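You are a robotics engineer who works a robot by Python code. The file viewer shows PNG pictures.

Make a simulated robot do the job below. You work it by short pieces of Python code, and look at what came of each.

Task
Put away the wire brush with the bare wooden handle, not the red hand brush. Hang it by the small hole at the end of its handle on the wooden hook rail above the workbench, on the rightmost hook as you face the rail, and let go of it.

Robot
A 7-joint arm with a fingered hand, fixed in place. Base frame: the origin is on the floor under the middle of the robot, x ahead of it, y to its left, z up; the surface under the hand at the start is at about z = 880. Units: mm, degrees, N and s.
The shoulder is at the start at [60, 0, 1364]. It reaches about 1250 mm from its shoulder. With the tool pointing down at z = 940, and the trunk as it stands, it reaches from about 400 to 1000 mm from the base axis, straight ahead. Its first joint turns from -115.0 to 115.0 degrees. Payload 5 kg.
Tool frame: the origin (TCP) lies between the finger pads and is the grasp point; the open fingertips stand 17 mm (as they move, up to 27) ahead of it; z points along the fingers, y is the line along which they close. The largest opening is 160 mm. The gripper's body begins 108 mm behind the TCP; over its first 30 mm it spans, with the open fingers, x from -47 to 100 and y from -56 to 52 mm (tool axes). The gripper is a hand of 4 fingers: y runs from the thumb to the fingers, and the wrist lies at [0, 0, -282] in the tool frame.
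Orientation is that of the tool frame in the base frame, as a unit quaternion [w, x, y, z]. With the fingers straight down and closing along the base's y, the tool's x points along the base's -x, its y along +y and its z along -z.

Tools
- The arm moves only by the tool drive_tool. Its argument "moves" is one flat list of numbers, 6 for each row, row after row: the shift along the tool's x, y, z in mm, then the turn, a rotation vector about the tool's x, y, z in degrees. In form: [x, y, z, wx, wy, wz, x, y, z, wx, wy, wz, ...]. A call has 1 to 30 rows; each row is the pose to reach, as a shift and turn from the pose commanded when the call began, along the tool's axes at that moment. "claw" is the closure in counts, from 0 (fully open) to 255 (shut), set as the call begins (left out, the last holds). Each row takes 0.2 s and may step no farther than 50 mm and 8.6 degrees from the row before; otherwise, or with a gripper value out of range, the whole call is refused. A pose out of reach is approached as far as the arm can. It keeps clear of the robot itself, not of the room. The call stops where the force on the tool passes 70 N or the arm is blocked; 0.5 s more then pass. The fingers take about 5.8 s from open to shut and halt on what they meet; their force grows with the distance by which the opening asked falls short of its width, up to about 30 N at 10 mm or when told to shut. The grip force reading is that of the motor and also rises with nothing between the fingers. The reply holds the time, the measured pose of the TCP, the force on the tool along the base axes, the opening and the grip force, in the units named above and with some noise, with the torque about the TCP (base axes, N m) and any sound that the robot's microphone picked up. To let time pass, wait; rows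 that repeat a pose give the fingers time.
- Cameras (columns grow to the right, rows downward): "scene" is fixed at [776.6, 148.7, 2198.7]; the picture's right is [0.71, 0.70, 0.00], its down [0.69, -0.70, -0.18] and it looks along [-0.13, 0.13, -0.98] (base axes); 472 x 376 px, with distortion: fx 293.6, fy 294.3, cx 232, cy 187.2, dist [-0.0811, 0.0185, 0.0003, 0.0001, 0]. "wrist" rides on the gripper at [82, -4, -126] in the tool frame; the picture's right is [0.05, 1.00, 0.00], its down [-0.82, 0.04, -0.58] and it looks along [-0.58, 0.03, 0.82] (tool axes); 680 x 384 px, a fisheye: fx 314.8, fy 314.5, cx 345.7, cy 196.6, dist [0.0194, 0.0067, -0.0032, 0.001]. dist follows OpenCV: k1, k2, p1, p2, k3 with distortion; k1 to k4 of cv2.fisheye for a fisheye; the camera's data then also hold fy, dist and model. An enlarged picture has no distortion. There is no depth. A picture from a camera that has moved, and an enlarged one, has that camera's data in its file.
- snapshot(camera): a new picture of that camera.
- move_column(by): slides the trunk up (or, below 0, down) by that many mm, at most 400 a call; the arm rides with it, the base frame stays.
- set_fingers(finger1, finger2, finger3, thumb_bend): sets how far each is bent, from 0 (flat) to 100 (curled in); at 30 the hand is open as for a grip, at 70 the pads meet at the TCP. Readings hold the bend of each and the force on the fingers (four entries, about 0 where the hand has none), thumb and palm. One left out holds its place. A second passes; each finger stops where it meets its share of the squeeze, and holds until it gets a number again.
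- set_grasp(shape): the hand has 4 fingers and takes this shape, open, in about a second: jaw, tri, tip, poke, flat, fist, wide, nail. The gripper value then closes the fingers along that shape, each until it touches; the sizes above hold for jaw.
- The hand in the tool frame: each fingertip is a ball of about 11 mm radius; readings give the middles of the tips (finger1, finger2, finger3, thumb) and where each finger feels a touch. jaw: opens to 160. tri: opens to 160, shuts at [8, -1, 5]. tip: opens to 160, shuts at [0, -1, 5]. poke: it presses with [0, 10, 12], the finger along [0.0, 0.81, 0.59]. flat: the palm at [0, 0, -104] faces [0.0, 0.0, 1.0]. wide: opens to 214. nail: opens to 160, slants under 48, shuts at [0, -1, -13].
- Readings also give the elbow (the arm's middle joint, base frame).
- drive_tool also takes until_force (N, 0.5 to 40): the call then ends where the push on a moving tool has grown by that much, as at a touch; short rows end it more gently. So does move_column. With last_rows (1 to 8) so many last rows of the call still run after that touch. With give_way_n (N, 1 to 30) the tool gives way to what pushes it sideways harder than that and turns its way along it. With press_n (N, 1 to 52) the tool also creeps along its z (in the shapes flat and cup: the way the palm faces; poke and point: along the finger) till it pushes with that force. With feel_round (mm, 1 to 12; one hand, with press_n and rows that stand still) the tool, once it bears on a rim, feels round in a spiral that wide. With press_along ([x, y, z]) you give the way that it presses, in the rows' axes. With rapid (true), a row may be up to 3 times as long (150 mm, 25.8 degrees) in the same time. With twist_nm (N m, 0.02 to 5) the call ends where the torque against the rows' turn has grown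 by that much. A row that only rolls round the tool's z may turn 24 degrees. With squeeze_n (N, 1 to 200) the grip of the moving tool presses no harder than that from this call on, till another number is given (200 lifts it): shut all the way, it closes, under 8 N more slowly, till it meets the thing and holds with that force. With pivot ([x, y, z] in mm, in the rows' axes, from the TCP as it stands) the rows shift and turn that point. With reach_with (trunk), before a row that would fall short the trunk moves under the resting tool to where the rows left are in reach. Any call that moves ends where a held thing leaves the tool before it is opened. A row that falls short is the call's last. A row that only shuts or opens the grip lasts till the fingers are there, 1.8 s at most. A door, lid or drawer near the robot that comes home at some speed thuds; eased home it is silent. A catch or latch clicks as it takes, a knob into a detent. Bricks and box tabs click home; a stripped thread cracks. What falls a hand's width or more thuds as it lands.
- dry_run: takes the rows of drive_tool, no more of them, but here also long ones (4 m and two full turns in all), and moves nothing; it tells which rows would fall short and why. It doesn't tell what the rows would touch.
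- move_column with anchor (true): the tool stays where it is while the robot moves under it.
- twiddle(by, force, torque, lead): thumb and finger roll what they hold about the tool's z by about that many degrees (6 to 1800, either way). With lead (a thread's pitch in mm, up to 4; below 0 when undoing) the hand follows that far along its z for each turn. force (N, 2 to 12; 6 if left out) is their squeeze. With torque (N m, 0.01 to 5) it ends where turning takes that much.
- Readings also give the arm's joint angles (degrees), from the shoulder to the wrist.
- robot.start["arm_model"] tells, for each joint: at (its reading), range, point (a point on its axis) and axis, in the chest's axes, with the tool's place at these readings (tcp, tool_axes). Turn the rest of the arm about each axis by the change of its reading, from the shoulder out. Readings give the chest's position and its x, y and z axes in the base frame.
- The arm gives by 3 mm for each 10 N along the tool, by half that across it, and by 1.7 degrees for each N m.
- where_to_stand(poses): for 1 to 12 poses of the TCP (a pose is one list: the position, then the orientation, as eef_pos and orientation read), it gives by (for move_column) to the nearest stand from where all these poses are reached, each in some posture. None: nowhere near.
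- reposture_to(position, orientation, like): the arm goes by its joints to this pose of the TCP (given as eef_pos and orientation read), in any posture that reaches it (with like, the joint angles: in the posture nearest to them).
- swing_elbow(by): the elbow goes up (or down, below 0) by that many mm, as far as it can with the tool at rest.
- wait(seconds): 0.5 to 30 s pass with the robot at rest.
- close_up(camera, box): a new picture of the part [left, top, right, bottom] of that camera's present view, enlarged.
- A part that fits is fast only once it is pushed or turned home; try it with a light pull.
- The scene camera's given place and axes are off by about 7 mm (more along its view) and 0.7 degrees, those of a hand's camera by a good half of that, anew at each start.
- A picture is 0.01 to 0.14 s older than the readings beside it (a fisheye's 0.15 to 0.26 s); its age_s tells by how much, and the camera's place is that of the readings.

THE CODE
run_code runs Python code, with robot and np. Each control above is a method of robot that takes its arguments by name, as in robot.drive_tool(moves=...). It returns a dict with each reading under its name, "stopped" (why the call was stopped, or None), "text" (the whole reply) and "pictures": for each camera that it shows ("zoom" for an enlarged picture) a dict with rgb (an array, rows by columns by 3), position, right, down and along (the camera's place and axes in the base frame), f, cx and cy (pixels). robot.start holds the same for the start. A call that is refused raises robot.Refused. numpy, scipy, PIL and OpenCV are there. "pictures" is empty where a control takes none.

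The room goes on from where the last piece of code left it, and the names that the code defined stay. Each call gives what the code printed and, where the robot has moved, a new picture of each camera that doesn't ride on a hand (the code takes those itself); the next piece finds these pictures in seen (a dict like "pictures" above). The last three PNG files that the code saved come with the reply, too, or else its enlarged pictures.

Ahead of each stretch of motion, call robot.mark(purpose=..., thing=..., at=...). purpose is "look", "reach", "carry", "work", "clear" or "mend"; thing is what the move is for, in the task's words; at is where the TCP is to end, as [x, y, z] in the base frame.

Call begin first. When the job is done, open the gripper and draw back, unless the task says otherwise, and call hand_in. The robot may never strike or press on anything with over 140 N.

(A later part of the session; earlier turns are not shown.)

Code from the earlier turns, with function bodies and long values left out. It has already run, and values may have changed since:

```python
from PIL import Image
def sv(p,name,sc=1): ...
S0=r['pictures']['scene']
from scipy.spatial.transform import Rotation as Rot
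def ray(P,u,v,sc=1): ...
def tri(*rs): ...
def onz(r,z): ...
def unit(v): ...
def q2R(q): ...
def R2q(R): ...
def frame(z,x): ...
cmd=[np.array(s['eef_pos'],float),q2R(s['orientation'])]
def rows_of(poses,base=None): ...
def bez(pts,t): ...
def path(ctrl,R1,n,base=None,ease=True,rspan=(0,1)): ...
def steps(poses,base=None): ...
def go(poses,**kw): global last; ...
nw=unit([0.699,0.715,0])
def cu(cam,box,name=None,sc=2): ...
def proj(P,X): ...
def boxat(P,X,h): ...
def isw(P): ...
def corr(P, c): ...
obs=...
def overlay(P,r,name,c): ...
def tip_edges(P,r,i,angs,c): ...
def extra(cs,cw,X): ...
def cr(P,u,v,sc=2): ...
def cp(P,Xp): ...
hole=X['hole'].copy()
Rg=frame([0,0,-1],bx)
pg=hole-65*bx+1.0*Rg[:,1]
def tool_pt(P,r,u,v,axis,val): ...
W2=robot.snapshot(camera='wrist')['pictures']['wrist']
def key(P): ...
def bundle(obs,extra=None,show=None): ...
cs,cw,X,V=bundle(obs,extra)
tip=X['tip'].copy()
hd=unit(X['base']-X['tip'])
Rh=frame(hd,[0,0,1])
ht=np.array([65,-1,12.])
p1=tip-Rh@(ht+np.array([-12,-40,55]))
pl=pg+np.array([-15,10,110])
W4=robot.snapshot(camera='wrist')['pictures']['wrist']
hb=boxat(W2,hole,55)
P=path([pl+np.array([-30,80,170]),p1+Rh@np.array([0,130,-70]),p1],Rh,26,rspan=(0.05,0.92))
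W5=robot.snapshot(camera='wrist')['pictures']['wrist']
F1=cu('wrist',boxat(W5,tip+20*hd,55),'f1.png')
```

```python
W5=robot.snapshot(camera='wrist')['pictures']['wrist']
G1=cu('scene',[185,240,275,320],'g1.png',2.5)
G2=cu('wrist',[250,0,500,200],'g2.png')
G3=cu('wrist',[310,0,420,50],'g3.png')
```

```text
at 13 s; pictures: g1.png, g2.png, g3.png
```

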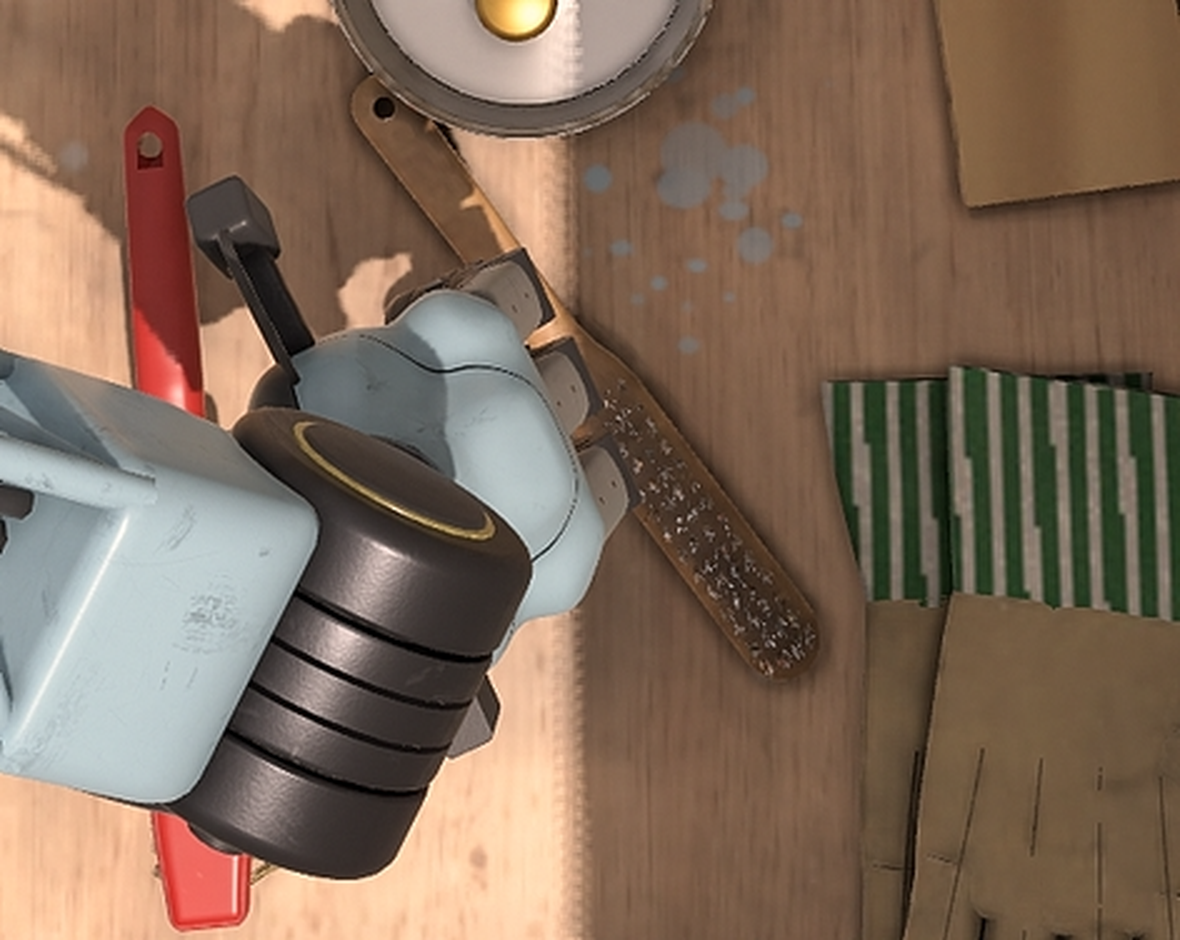

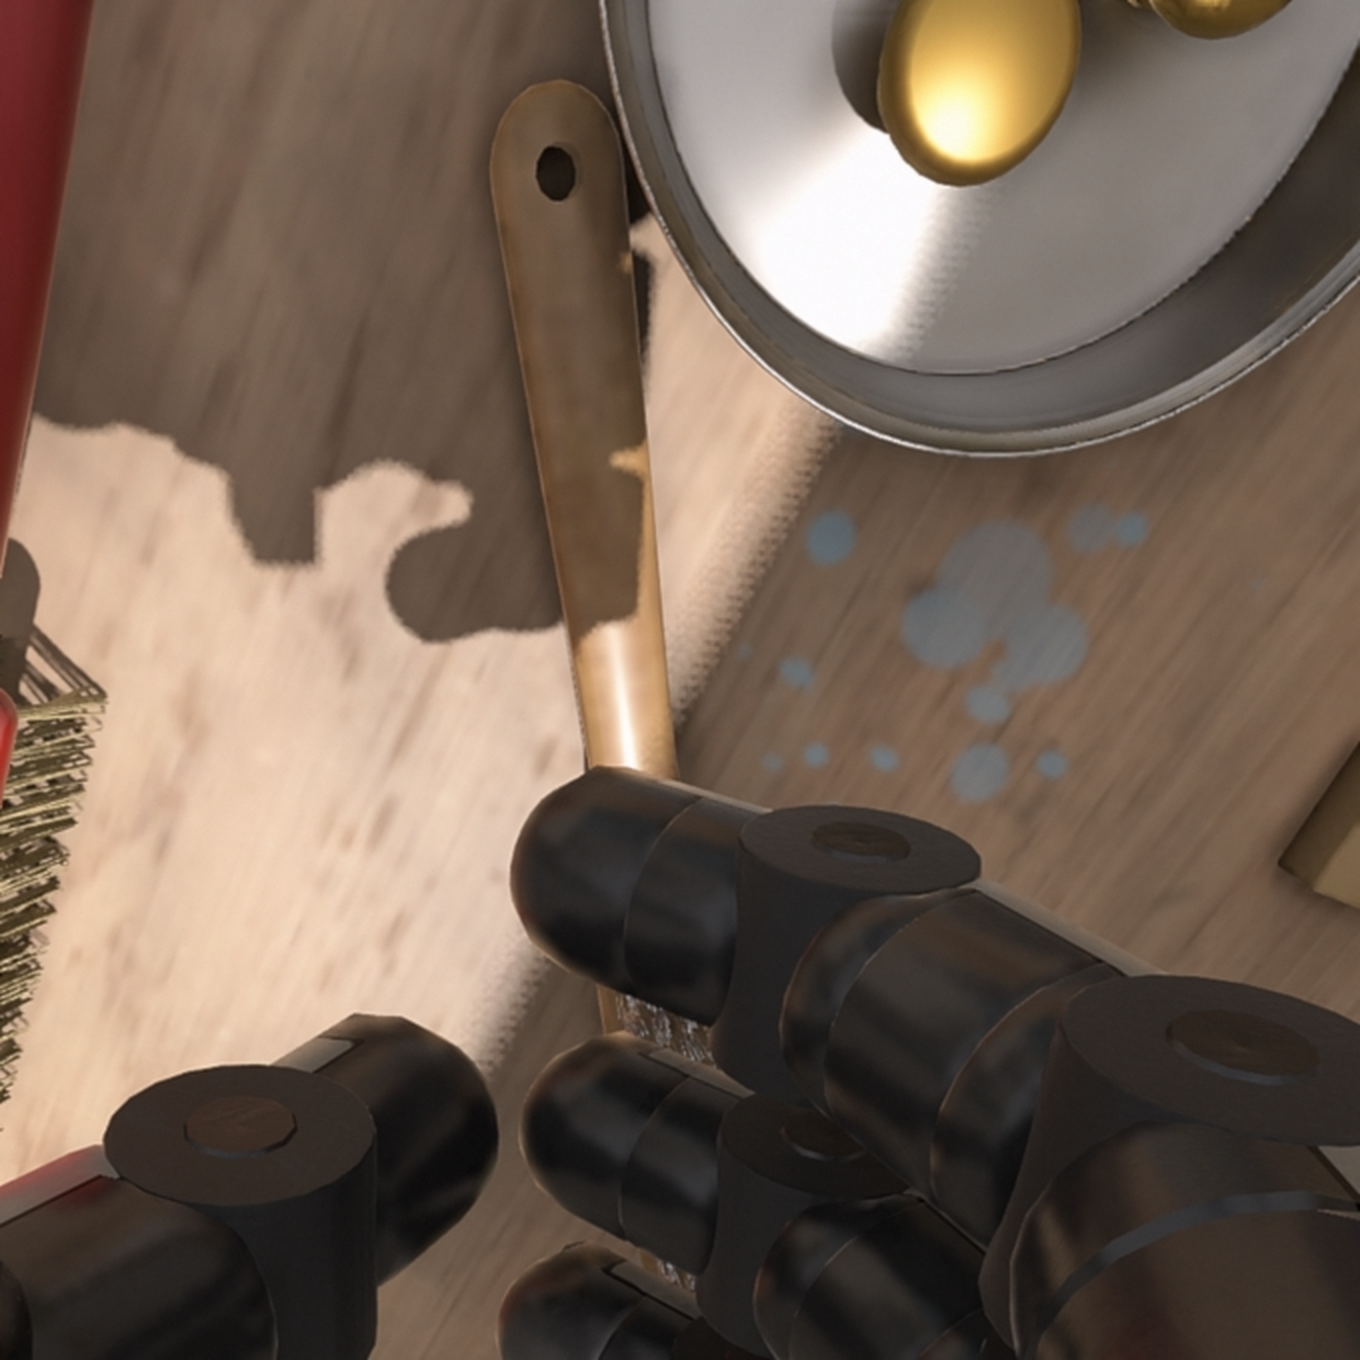

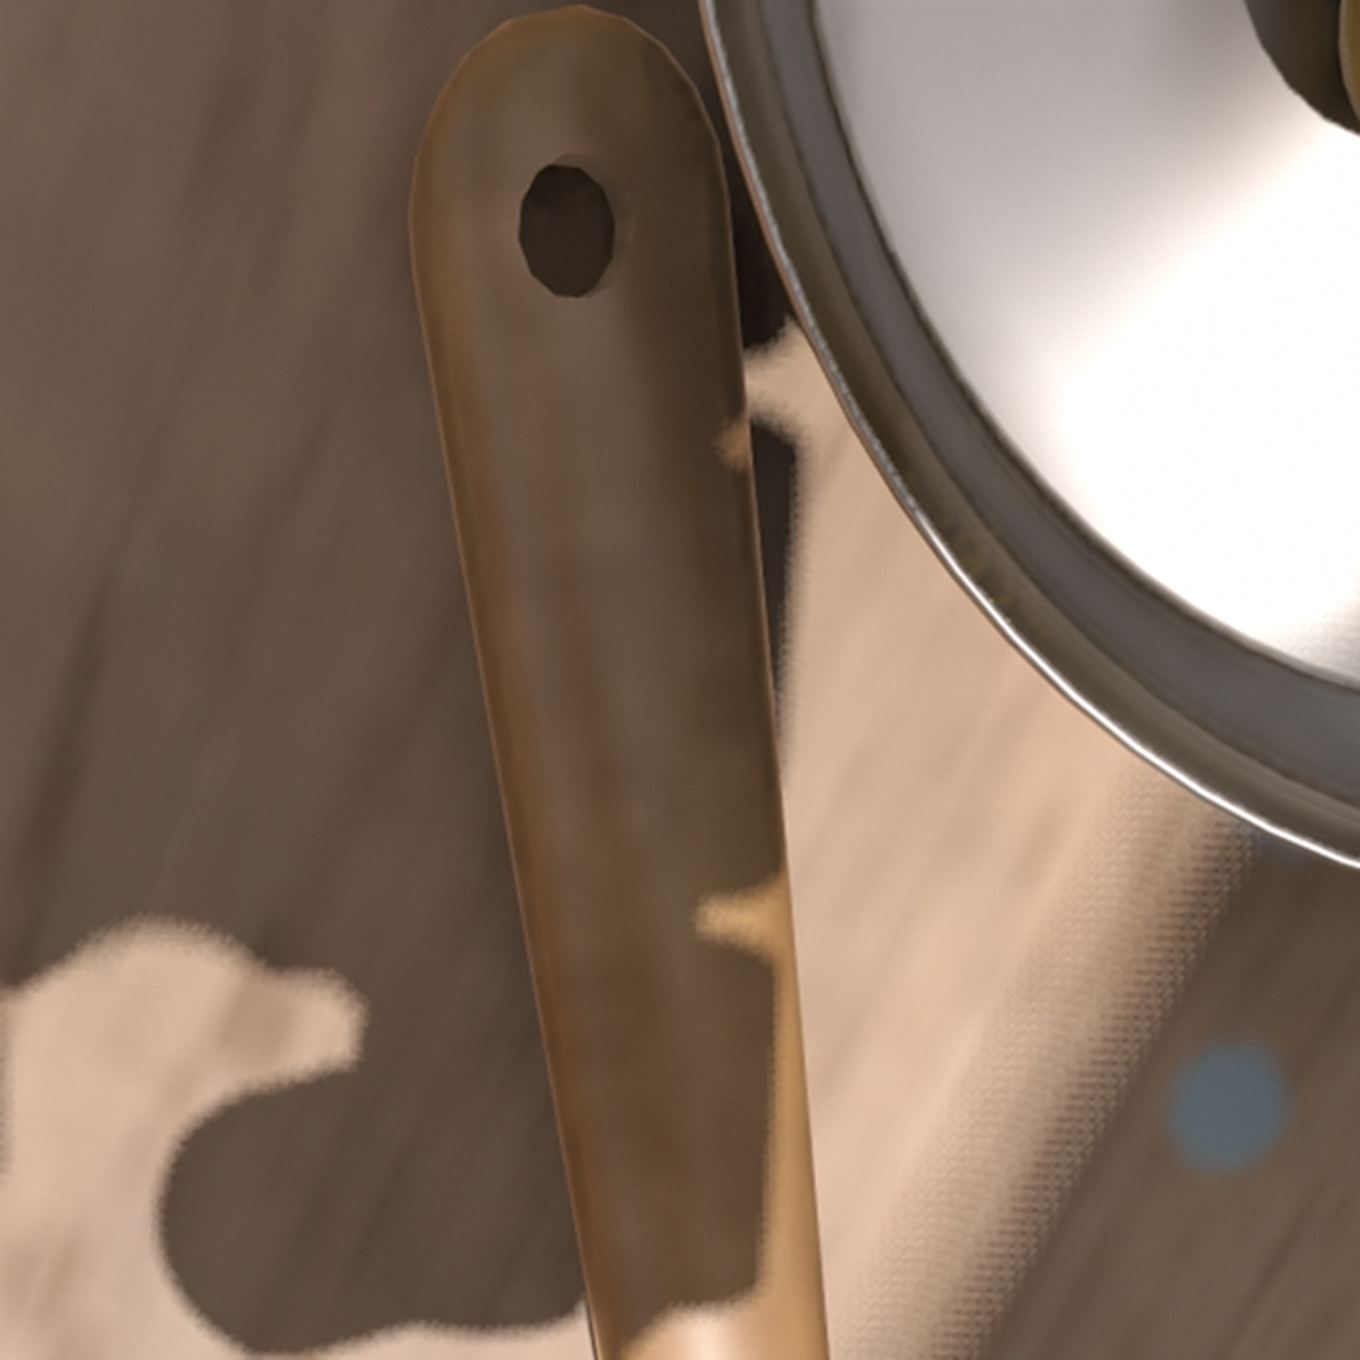

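```python
h2,e=tri(cr(G1,384,107,2.5),cr(G2,561,170)); print('hole',h2,e)
zt=879.5
hs=onz(cr(G1,384,107,2.5),zt+14); he=onz(cr(G1,803,673,2.5),zt+7); print(hs,he,np.linalg.norm(he-hs))
b2=unit((he-hs)*[1,1,0]); print(b2)
for uv,z in [((604,395),zt+39),((625,382),zt+39),((812,640),zt+39),((772,678),zt+39),((642,497),zt+39),((682,462),zt+39),((635,512),zt+7),((693,455),zt+7)]:
    p=onz(cr(G1,*uv,2.5),z)-hs; print(uv,p@b2,p@np.cross([0,0,1],b2))
RgB=frame([0,0,-1],b2); pgB=hs+175*b2; pgB[2]=zt+24+5
RhB=frame(unit(hd+0.07*np.array([0,0,1])),[0,0,-1]); htB=np.array([-175,0,29.])
print(Rot.from_matrix(cmd[1].T@RgB).as_rotvec(degrees=True))
for sg in (1,-1):
    Rm=cmd[1]@Rot.from_rotvec([0,0,sg*90],degrees=True).as_matrix()
    preB=pgB+[0,0,130]
    print(sg,robot.dry_run(moves=rows_of([((cmd[0]+preB)/2,Rm),(preB,RgB),(pgB,RgB),(preB,RgB),(tip-RhB@(htB+[0,30,40]),RhB),(tip-RhB@(htB+[0,0,-50]),RhB),(tip-RhB@(htB+[0,0,100]),RhB)]))['text'])
S1=robot.snapshot(camera='scene')['pictures']['scene']
Image.fromarray(np.hstack([S0['rgb'][170:370,150:310],S1['rgb'][170:370,150:310]])).resize((1280,800),Image.LANCZOS).save('cmp.png')
G4=cu('scene',[222,262,262,304],'g4.png',2.5)
```

```text
hole [737.91  55.39 891.76] [0.57 0.57]
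[738.53  55.5  893.5 ] [992.93  17.24 886.5 ] 257.3579622808115
[ 0.99 -0.15 -0.  ]
(604, 395) 131.60762820773795 4.10272813970503
(625, 382) 132.62859332373404 12.965507043953853
(812, 640) 244.65101805675818 11.910447919632226
(772, 678) 246.16922392386667 -7.517830898417545
(642, 497) 168.31578464379328 -6.620692040076026
(682, 462) 167.46665840782052 12.351279684868919
(635, 512) 174.5608236910034 -14.549886186462956
(693, 455) 171.53402056106663 15.006222935434078
[ -2.2   -4.56 167.14]
1 every row is in reach
fingertips at the last pose, as now bent (base frame): [[504.0, 499.0, 1140.0], [504.0, 502.0, 1170.0], [507.0, 504.0, 1200.0], [518.0, 485.0, 1170.0]]
-1 every row is in reach
fingertips at the last pose, as now bent (base frame): [[504.0, 499.0, 1140.0], [504.0, 502.0, 1170.0], [507.0, 504.0, 1200.0], [518.0, 485.0, 1170.0]]
at 13 s; pictures: scene, cmp.png, g4.png
```

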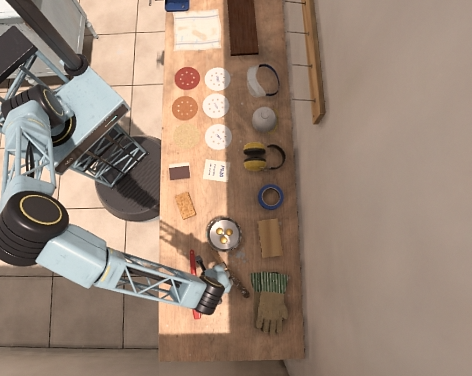

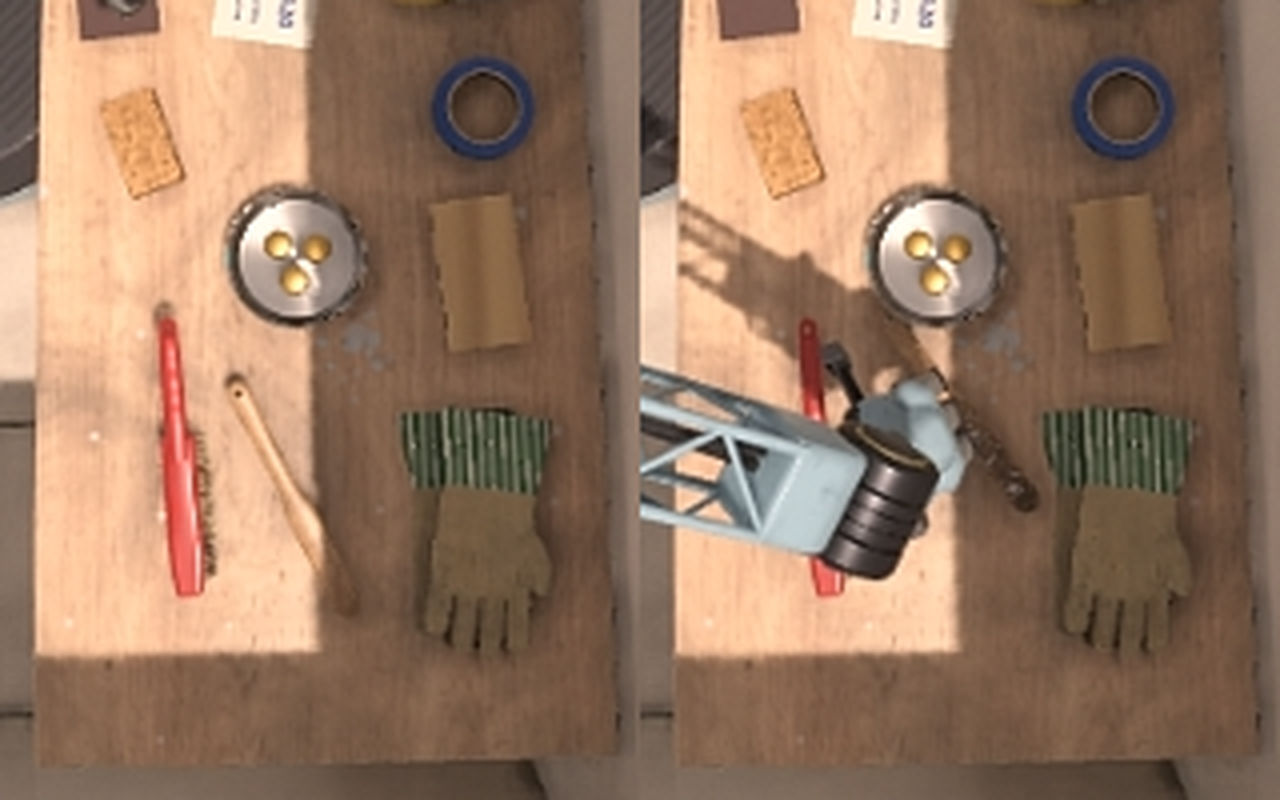

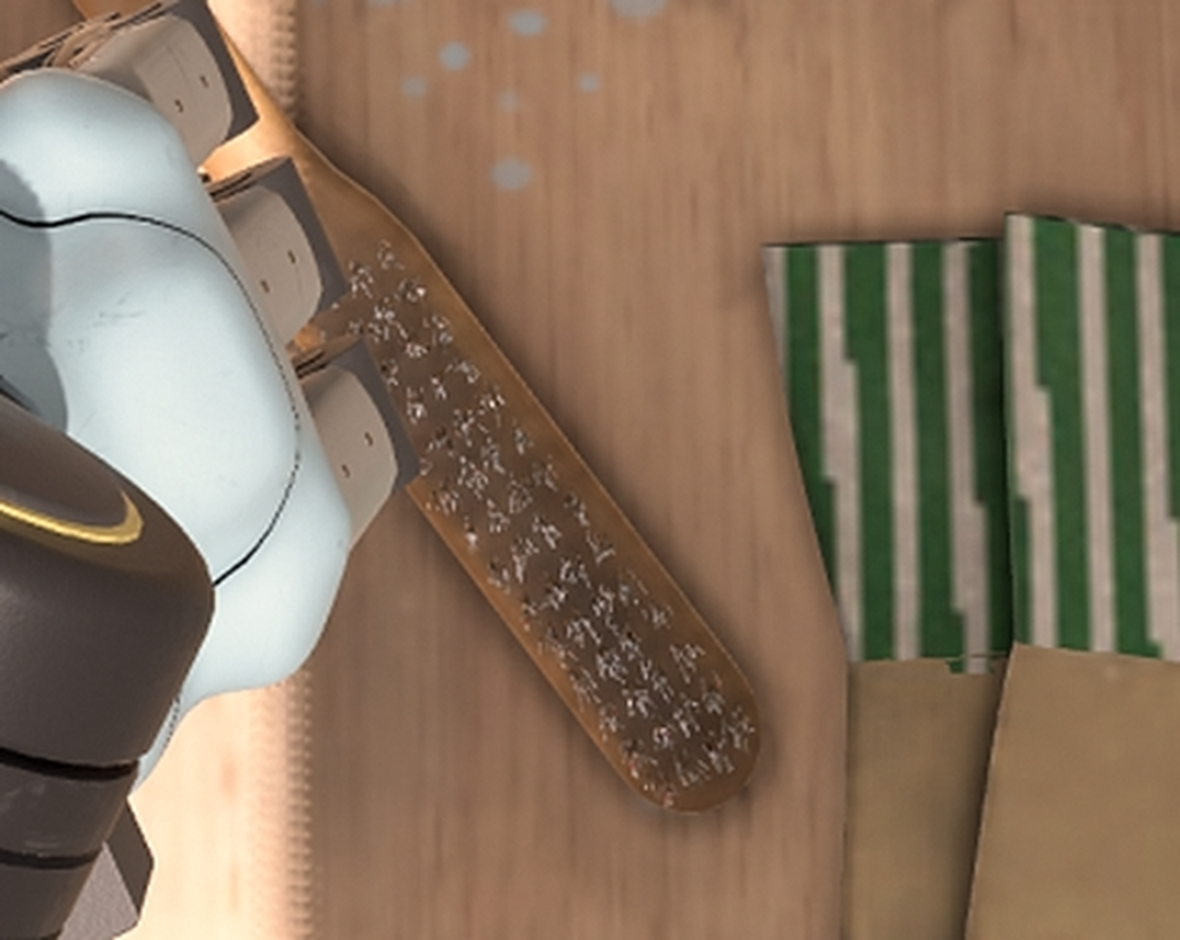

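```python
preB=pgB+RgB@np.array([-5,28,-85])
P=path([preB],RgB,27); print(steps(P),preB)
robot.mark(purpose='mend',thing='wire brush with the bare wooden handle',at=[float(x) for x in pgB])
r6=go(P,claw=175)
W6=robot.snapshot(camera='wrist')['pictures']['wrist']; sv(W6,'w6.png',2)
H1=cu('wrist',boxat(W6,hs+185*b2,85),'h1.png')
H2=cu('wrist',boxat(W6,hs+55*b2,55),'h2.png')
```

```text
(np.float64(5.263252902678027), np.float64(8.203482406151945)) [902.48   2.53 993.5 ]
t: 19.2
eef_pos: [903.3, 3.6, 993.2]
orientation: [0.001, 0.997, -0.076, 0.0]
ft_force: [-0.1, -1.4, 1.3]
wrist_torque: [0.02, 0.0, 0.02]
grip_width: 49.2
grip_force: 0.1
shape: jaw
bend: [57.0, 58.0, 57.0, 58.0]
finger forces: [0.0, 0.1, 0.0, 0.1, 0.0, 0.1]
fingertips: [[29.7, 35.8, 6.7], [-0.3, 34.8, 7.0], [-30.3, 35.7, 7.6], [-0.1, -37.5, 3.0]]
joint angles: [-7.3, 64.6, -13.2, 67.2, 15.7, 49.8, 89.9]
elbow: [524.0, 47.5, 1542.2]
joints allow a turn about the tool's z of: [100.0, -300.0]
trunk travel left (down, up): [-718.0, 272.0]
chest position: [-0.5, 0.5, 1363.6]
chest axes: [[1.0, 0.0, 0.0], [0.0, 1.0, 0.0001], [0.0, -0.0001, 1.0]]
cmd [902.48   2.53 993.5 ] err [ 0.82  1.07 -0.3 ] [-0.11  0.01  0.16]
at 19 s; pictures: scene, w6.png, h1.png, h2.png
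```

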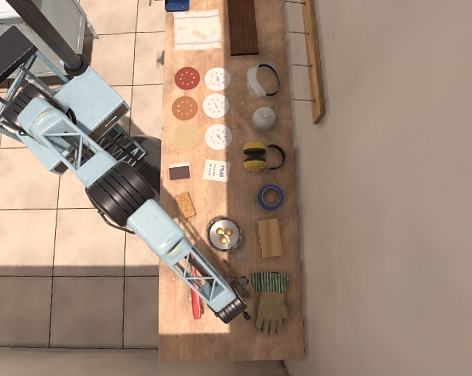

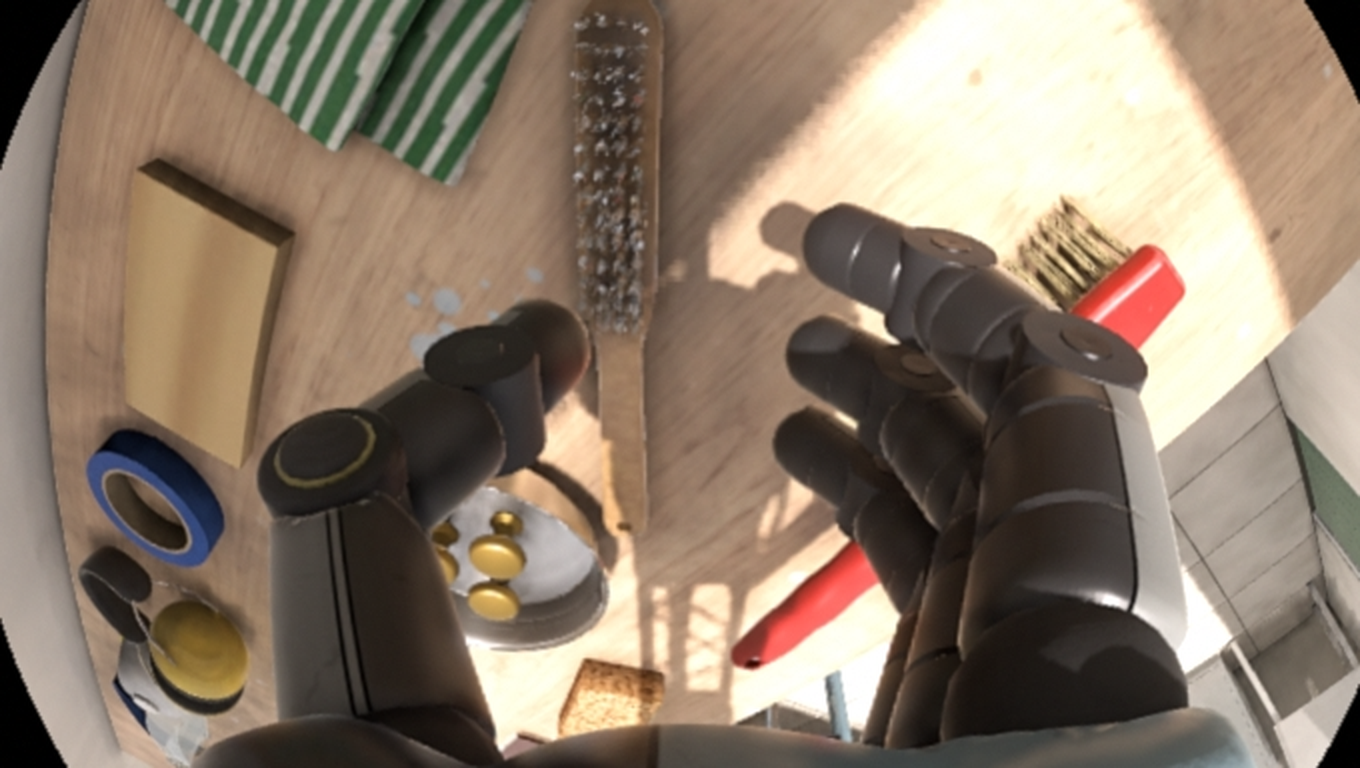

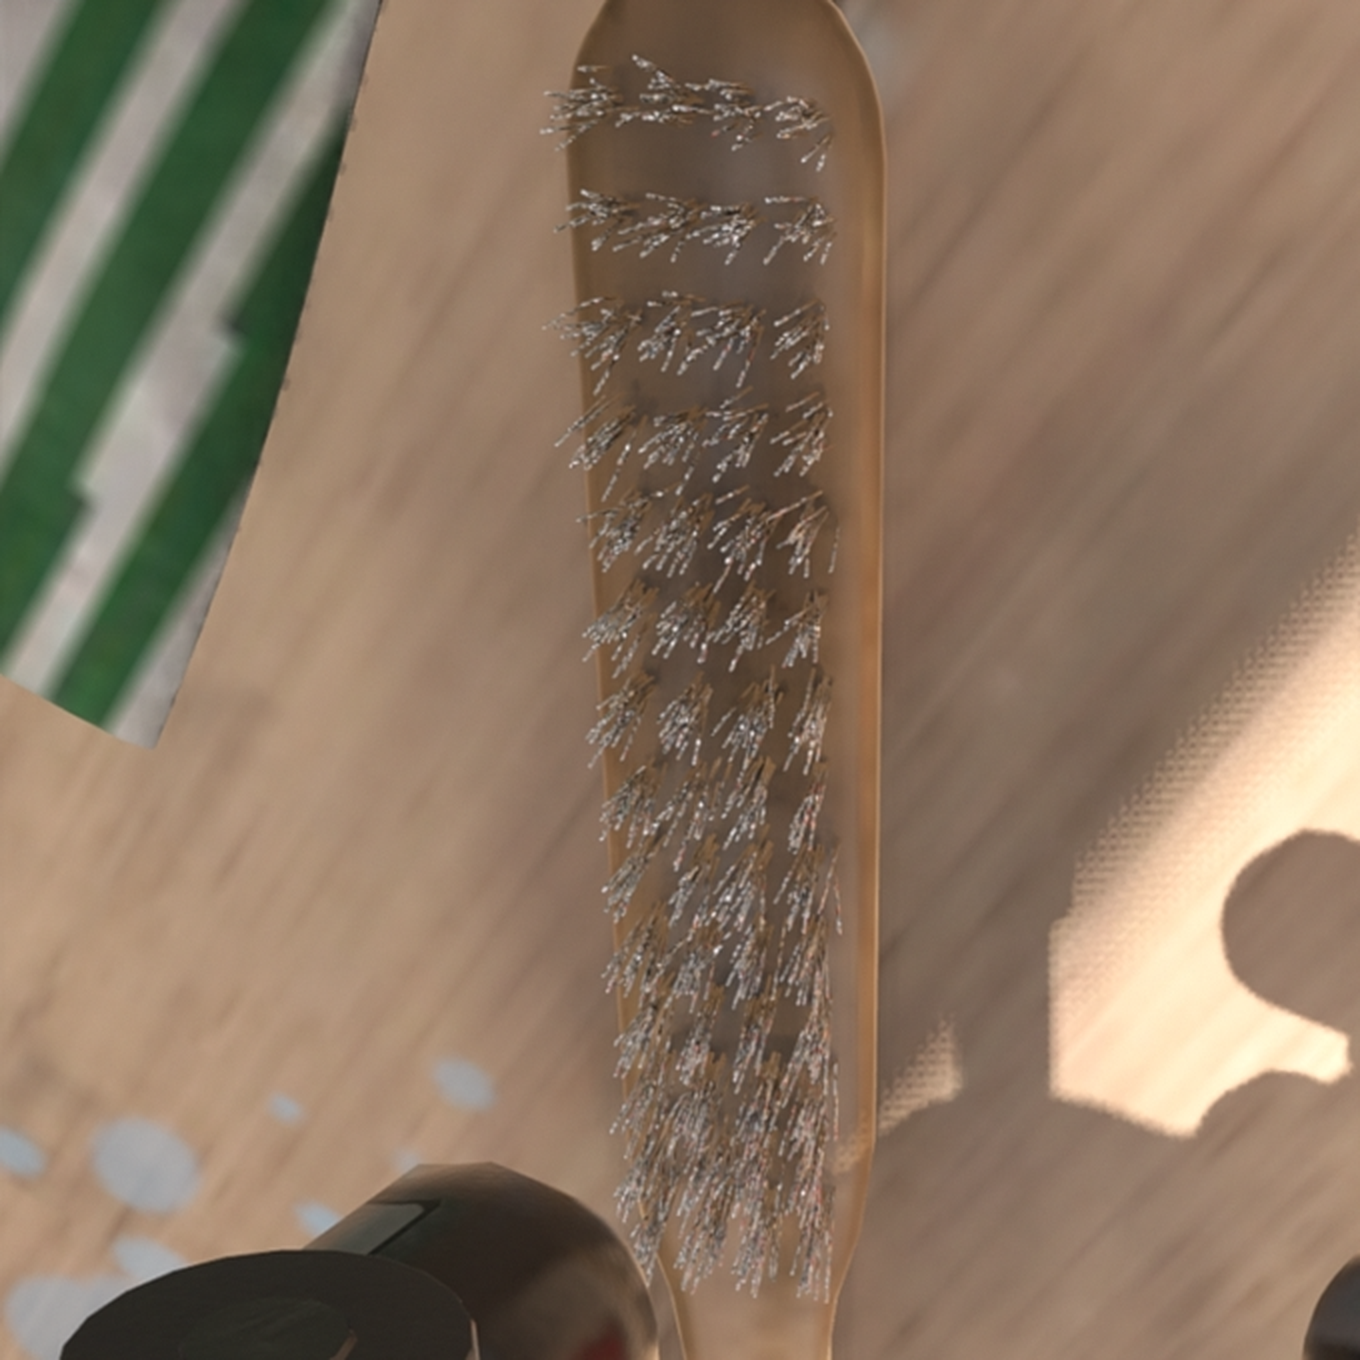

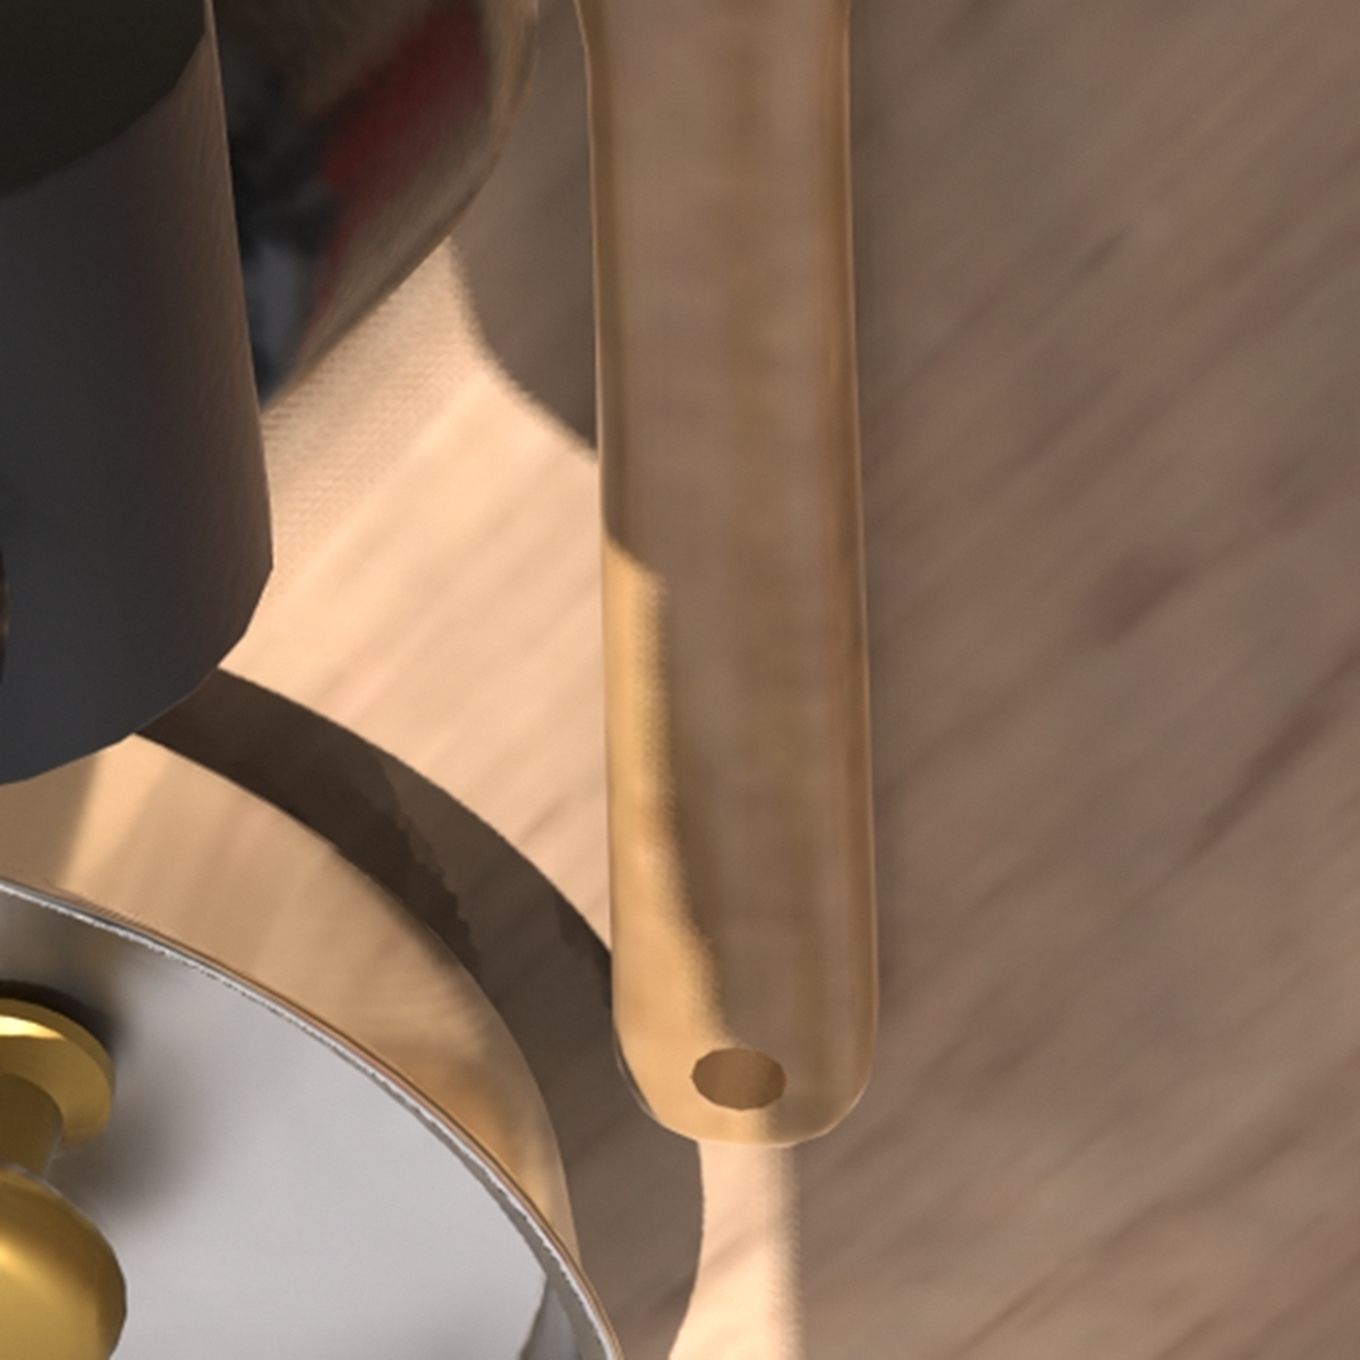

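```python
obs['hole2']=[(G1,384*.8,107*.8),(G3,575,224),(H2,738.5,1078.5)]
obs['ts2']+=[(H1,464,1083)]; obs['ts6']+=[(H1,285,1107)]; obs['tknot']+=[(W6,975,76)]
obs['ts3']+=[(G2,797,672)]; obs['ts4']+=[(G2,817,755)]; obs['ts5']+=[(G2,883,758)]; obs['tbig']+=[(G2,831,537),(G1,597*.8,178*.8)]
obs['ts7']=[(G1,754*.8,245*.8),(G2,979,772),(H1,146,1164)]
obs['ts8']=[(G1,791*.8,220*.8),(G2,1052,764),(W6,413,299)]
cs,cw,X,V=bundle(obs,extra)
def cv_(P,u,v,i=-1): return ray(corr(P,cw+V[i]),u,v,2)
```

```text
cost 19.07228893475106 cs [ 1.11  3.17  6.63 -0.33 -0.11  0.82] cw [-0.43  0.03 -5.82 -0.29 -0.18  0.  ] zt 879.3992386406018
[[-0.09 -0.27 -0.29  0.06 -0.04  0.01]
 [ 0.96 -0.33 -0.76  0.01  0.08 -0.06]
 [-0.45  0.79  0.29 -0.05 -0.02  0.01]
 [ 0.13  0.2   0.73 -0.01  0.02 -0.02]
 [ 0.23  0.65  0.46 -0.07 -0.03  0.07]]
hole [788.93  -6.76 919.01] [0.67 0.61 1.49] [0.24, 0.08, 0.03, 0.02]
tknot [ 953.98 -113.63  879.25] [0.9  0.82 1.13] [0.36, 0.18, 0.27, 0.08, 1.11]
tspot [983.9    7.82 879.36] [0.84 0.83 1.13] [0.1, 0.18, 0.22]
ts2 [883.34  71.65 879.47] [0.71 0.61 1.1 ] [0.3, 0.33, 0.08, 0.13]
ts3 [840.28  79.74 879.46] [0.7  0.61 1.11] [0.32, 0.3, 0.04, 0.43, 0.14]
ts4 [859.45  80.33 879.43] [0.72 0.62 1.11] [0.14, 0.15, 0.25, 0.18, 0.26]
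ts5 [865.37  94.99 879.36] [0.74 0.63 1.11] [0.32, 0.22, 0.17, 0.11, 0.08]
ts6 [882.29  95.2  879.44] [0.74 0.62 1.1 ] [0.14, 0.1, 0.07, 0.05]
tsh [778.07  -5.83 879.4 ] [0.66 0.68 1.12] [0.21, 0.03]
tip [ 610.31  594.47 1332.23] [1.99 3.19 3.01] [0.16, 0.04]
base [ 661.88  646.97 1320.1 ] [2.35 3.32 2.89] [0.17, 0.04]
tip2 [ 521.6   682.46 1332.2 ] [1.96 4.17 3.03] [0.12, 0.22]
base2 [ 572.92  734.91 1320.1 ] [2.27 4.24 2.91] [0.05, 0.07]
tbig [815.97  92.12 879.45] [0.72 0.65 1.12] [0.23, 0.05, 0.14, 0.4]
hole2 [739.33  54.79 892.99] [0.75 0.7  1.42] [0.49, 0.09, 0.06]
ts7 [876.07 115.62 879.35] [0.78 0.66 1.11] [0.47, 0.09, 0.07]
ts8 [879.78 132.12 879.41] [0.86 0.73 1.12] [0.51, 0.01, 0.45]
at 19 s; pictures: none, as the robot has not moved
```

```python
zt=879.4; hs=X['hole2']
m1=(onz(cv_(H1,568,150),zt+9)+onz(cv_(H1,886,165),zt+5))/2; m2=(onz(cv_(H1,617,1000),zt+9)+onz(cv_(H1,878,1012),zt+5))/2
b2=unit((m1-hs)*[1,1,0]); l2=np.cross([0,0,1],b2); print(m1,m2,b2,(m2-hs)@l2)
for nm,uv,z in [('tips near',(750,1275),zt+39),('tips far',(700,110),zt+39),('root R',(823,600),zt+13.5),('root L',(640,590),zt+13.5),('tip R',(797,640),zt+39),('tip L',(605,635),zt+39),('glove',(157,747),zt+10),('glove',(380,10),zt+10)]:
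    p=onz(cv_(H1,*uv),z)-hs; print(nm,round(p@b2,1),round(p@l2,1))
RgB=frame([0,0,-1],b2)
```

```text
[977.37  20.18 886.4 ] [891.99  32.93 886.4 ] [ 0.99 -0.14 -0.  ] 0.3324381906658372
tips near 135.5 -2.4
tips far 245.6 -1.2
root R 202.2 -9.3
root L 202.4 9.8
tip R 204.3 -8.6
tip L 204.0 9.4
glove 183.0 64.6
glove 250.8 31.3
at 19 s; pictures: none, as the robot has not moved
```

```python
Rx=lambda a:Rot.from_rotvec([a,0,0],degrees=True).as_matrix()
RgB2=RgB@Rx(-3.3)
c=hs+176*b2; c[2]=zt+23.3
pgB=c-RgB2@np.array([0,-0.3,4.8]); print(pgB)
P=path([pgB+[0,0,60],pgB+[0,0,40],pgB],RgB2,9,rspan=(0,0.7)); print(steps(P))
robot.mark(purpose='mend',thing='wire brush with the bare wooden handle',at=[float(x) for x in pgB])
r7=go(P)
W7=robot.snapshot(camera='wrist')['pictures']['wrist']; sv(W7,'w7.png',2)
hb2=boxat(W7,hs+10*b2,45)
I2=cu('wrist',hb2,'i2.png')
```

```text
[913.5   29.45 907.51]
(np.float64(12.447451990904206), np.float64(0.6944801971532693))
t: 21.5
eef_pos: [914.3, 29.8, 906.9]
orientation: [0.027, 0.997, -0.072, -0.003]
ft_force: [0.4, -0.4, 0.5]
wrist_torque: [-0.01, 0.0, 0.02]
grip_width: 49.2
grip_force: 0.0
shape: jaw
bend: [57.0, 58.0, 57.0, 58.0]
finger forces: [0.0, 0.0, 0.0, 0.0, 0.0, 0.0]
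fingertips: [[29.7, 35.8, 6.7], [-0.3, 34.8, 7.0], [-30.3, 35.7, 7.6], [-0.1, -37.5, 3.0]]
joint angles: [-10.2, 73.9, -14.9, 59.7, 14.9, 48.9, 94.2]
elbow: [547.2, 75.3, 1460.7]
joints allow a turn about the tool's z of: [90.0, -300.0]
trunk travel left (down, up): [-718.0, 272.0]
chest position: [-0.4, 0.8, 1363.6]
chest axes: [[1.0, 0.0, -0.0001], [0.0, 1.0, -0.0002], [0.0001, 0.0002, 1.0]]
cmd [913.5   29.45 907.51] err [ 0.8   0.35 -0.61] [ 0.19 -0.12 -0.01]
at 21 s; pictures: scene, w7.png, i2.png
```

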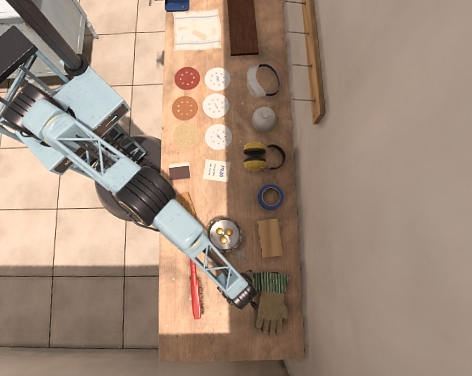

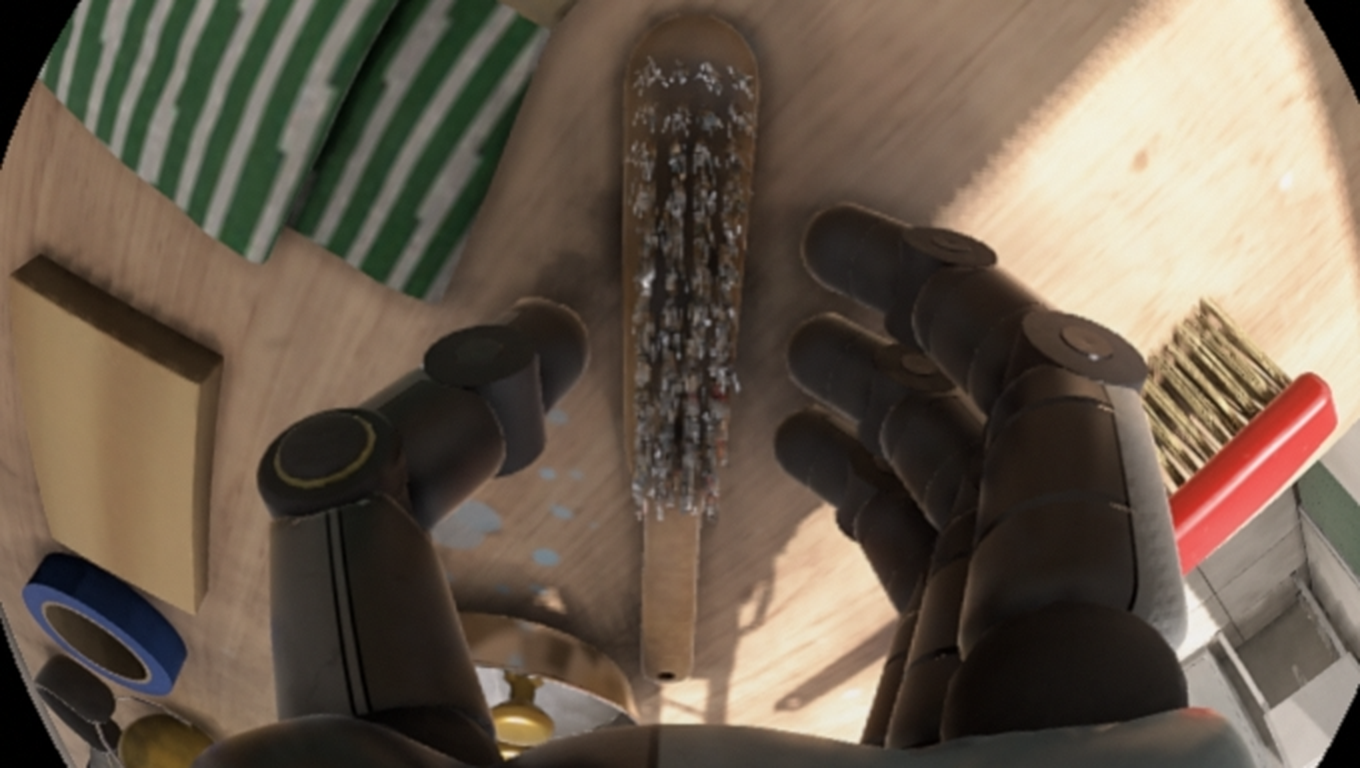

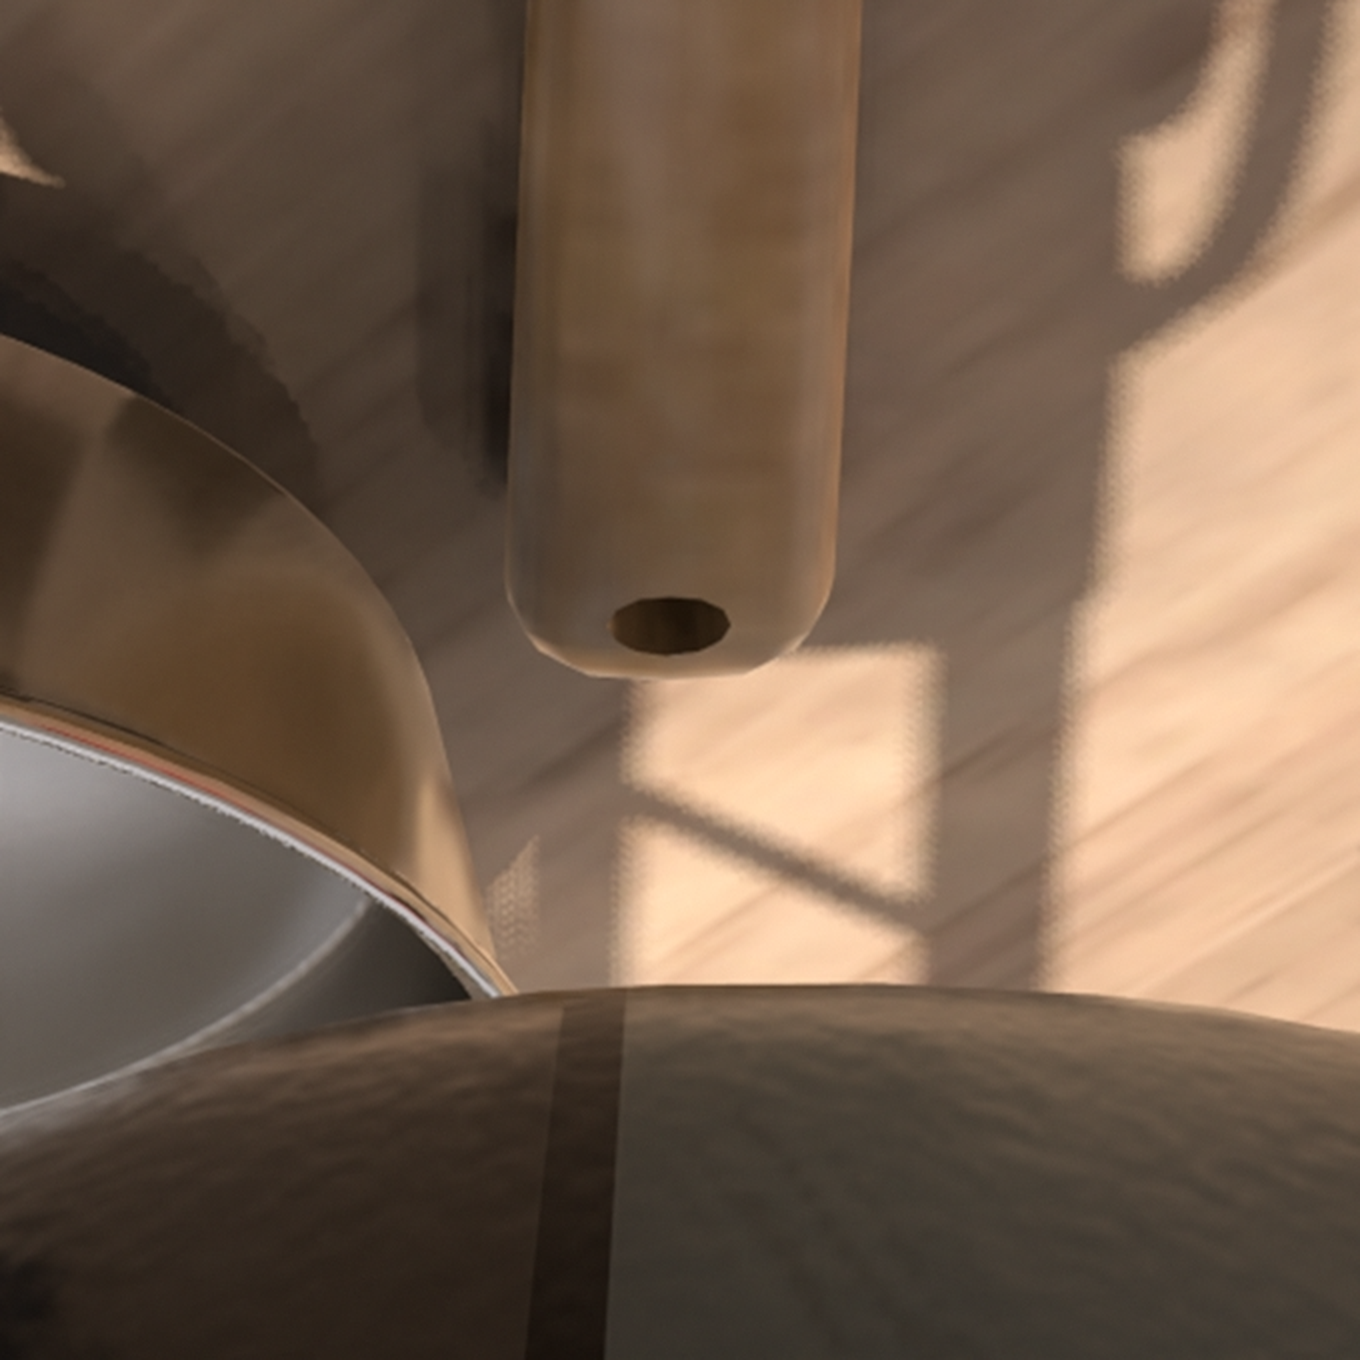

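```python
robot.mark(purpose='mend',thing='wire brush with the bare wooden handle',at=[float(x) for x in pgB])
r8=go([(pgB,RgB2)],claw=255,squeeze_n=22)
W8=robot.snapshot(camera='wrist')['pictures']['wrist']; sv(W8,'w8.png',2)
J1=cu('wrist',[250,80,440,270],'j1.png')
J2=cu('wrist',hb2,'j2.png')
```

```text
t: 23.5
eef_pos: [914.2, 29.8, 906.6]
orientation: [0.027, 0.997, -0.072, -0.003]
ft_force: [-0.3, 0.3, 0.1]
mean force: [0.16, -0.1, 0.25]
wrist_torque: [0.02, 0.0, 0.01]
grip_width: 18.0
grip_force: 21.8
shape: jaw
bend: [66.0, 66.0, 66.0, 64.0]
finger forces: [8.4, 6.3, 8.0, 0.0, 22.9, 0.0]
fingertips: [[30.0, 17.8, 7.4], [0.0, 18.1, 5.5], [-30.2, 17.8, 5.8], [0.4, -22.8, 4.3]]
touch: [[30.2, 10.0, 5.7], [0.7, 10.1, 6.0], [-30.3, 10.3, 5.5], [0.1, -13.8, 4.7]]
joint angles: [-10.3, 73.9, -14.9, 59.7, 14.9, 48.8, 94.2]
elbow: [544.3, 78.0, 1460.1]
joints allow a turn about the tool's z of: [90.0, -300.0]
trunk travel left (down, up): [-718.0, 272.0]
chest position: [-0.2, 0.8, 1363.5]
chest axes: [[1.0, 0.0, -0.0002], [0.0, 1.0, -0.0001], [0.0002, 0.0001, 1.0]]
cmd [913.5   29.45 907.51] err [ 0.7   0.35 -0.91] [ 0.19 -0.12 -0.01]
at 24 s; pictures: scene, w8.png, j1.png, j2.png
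```

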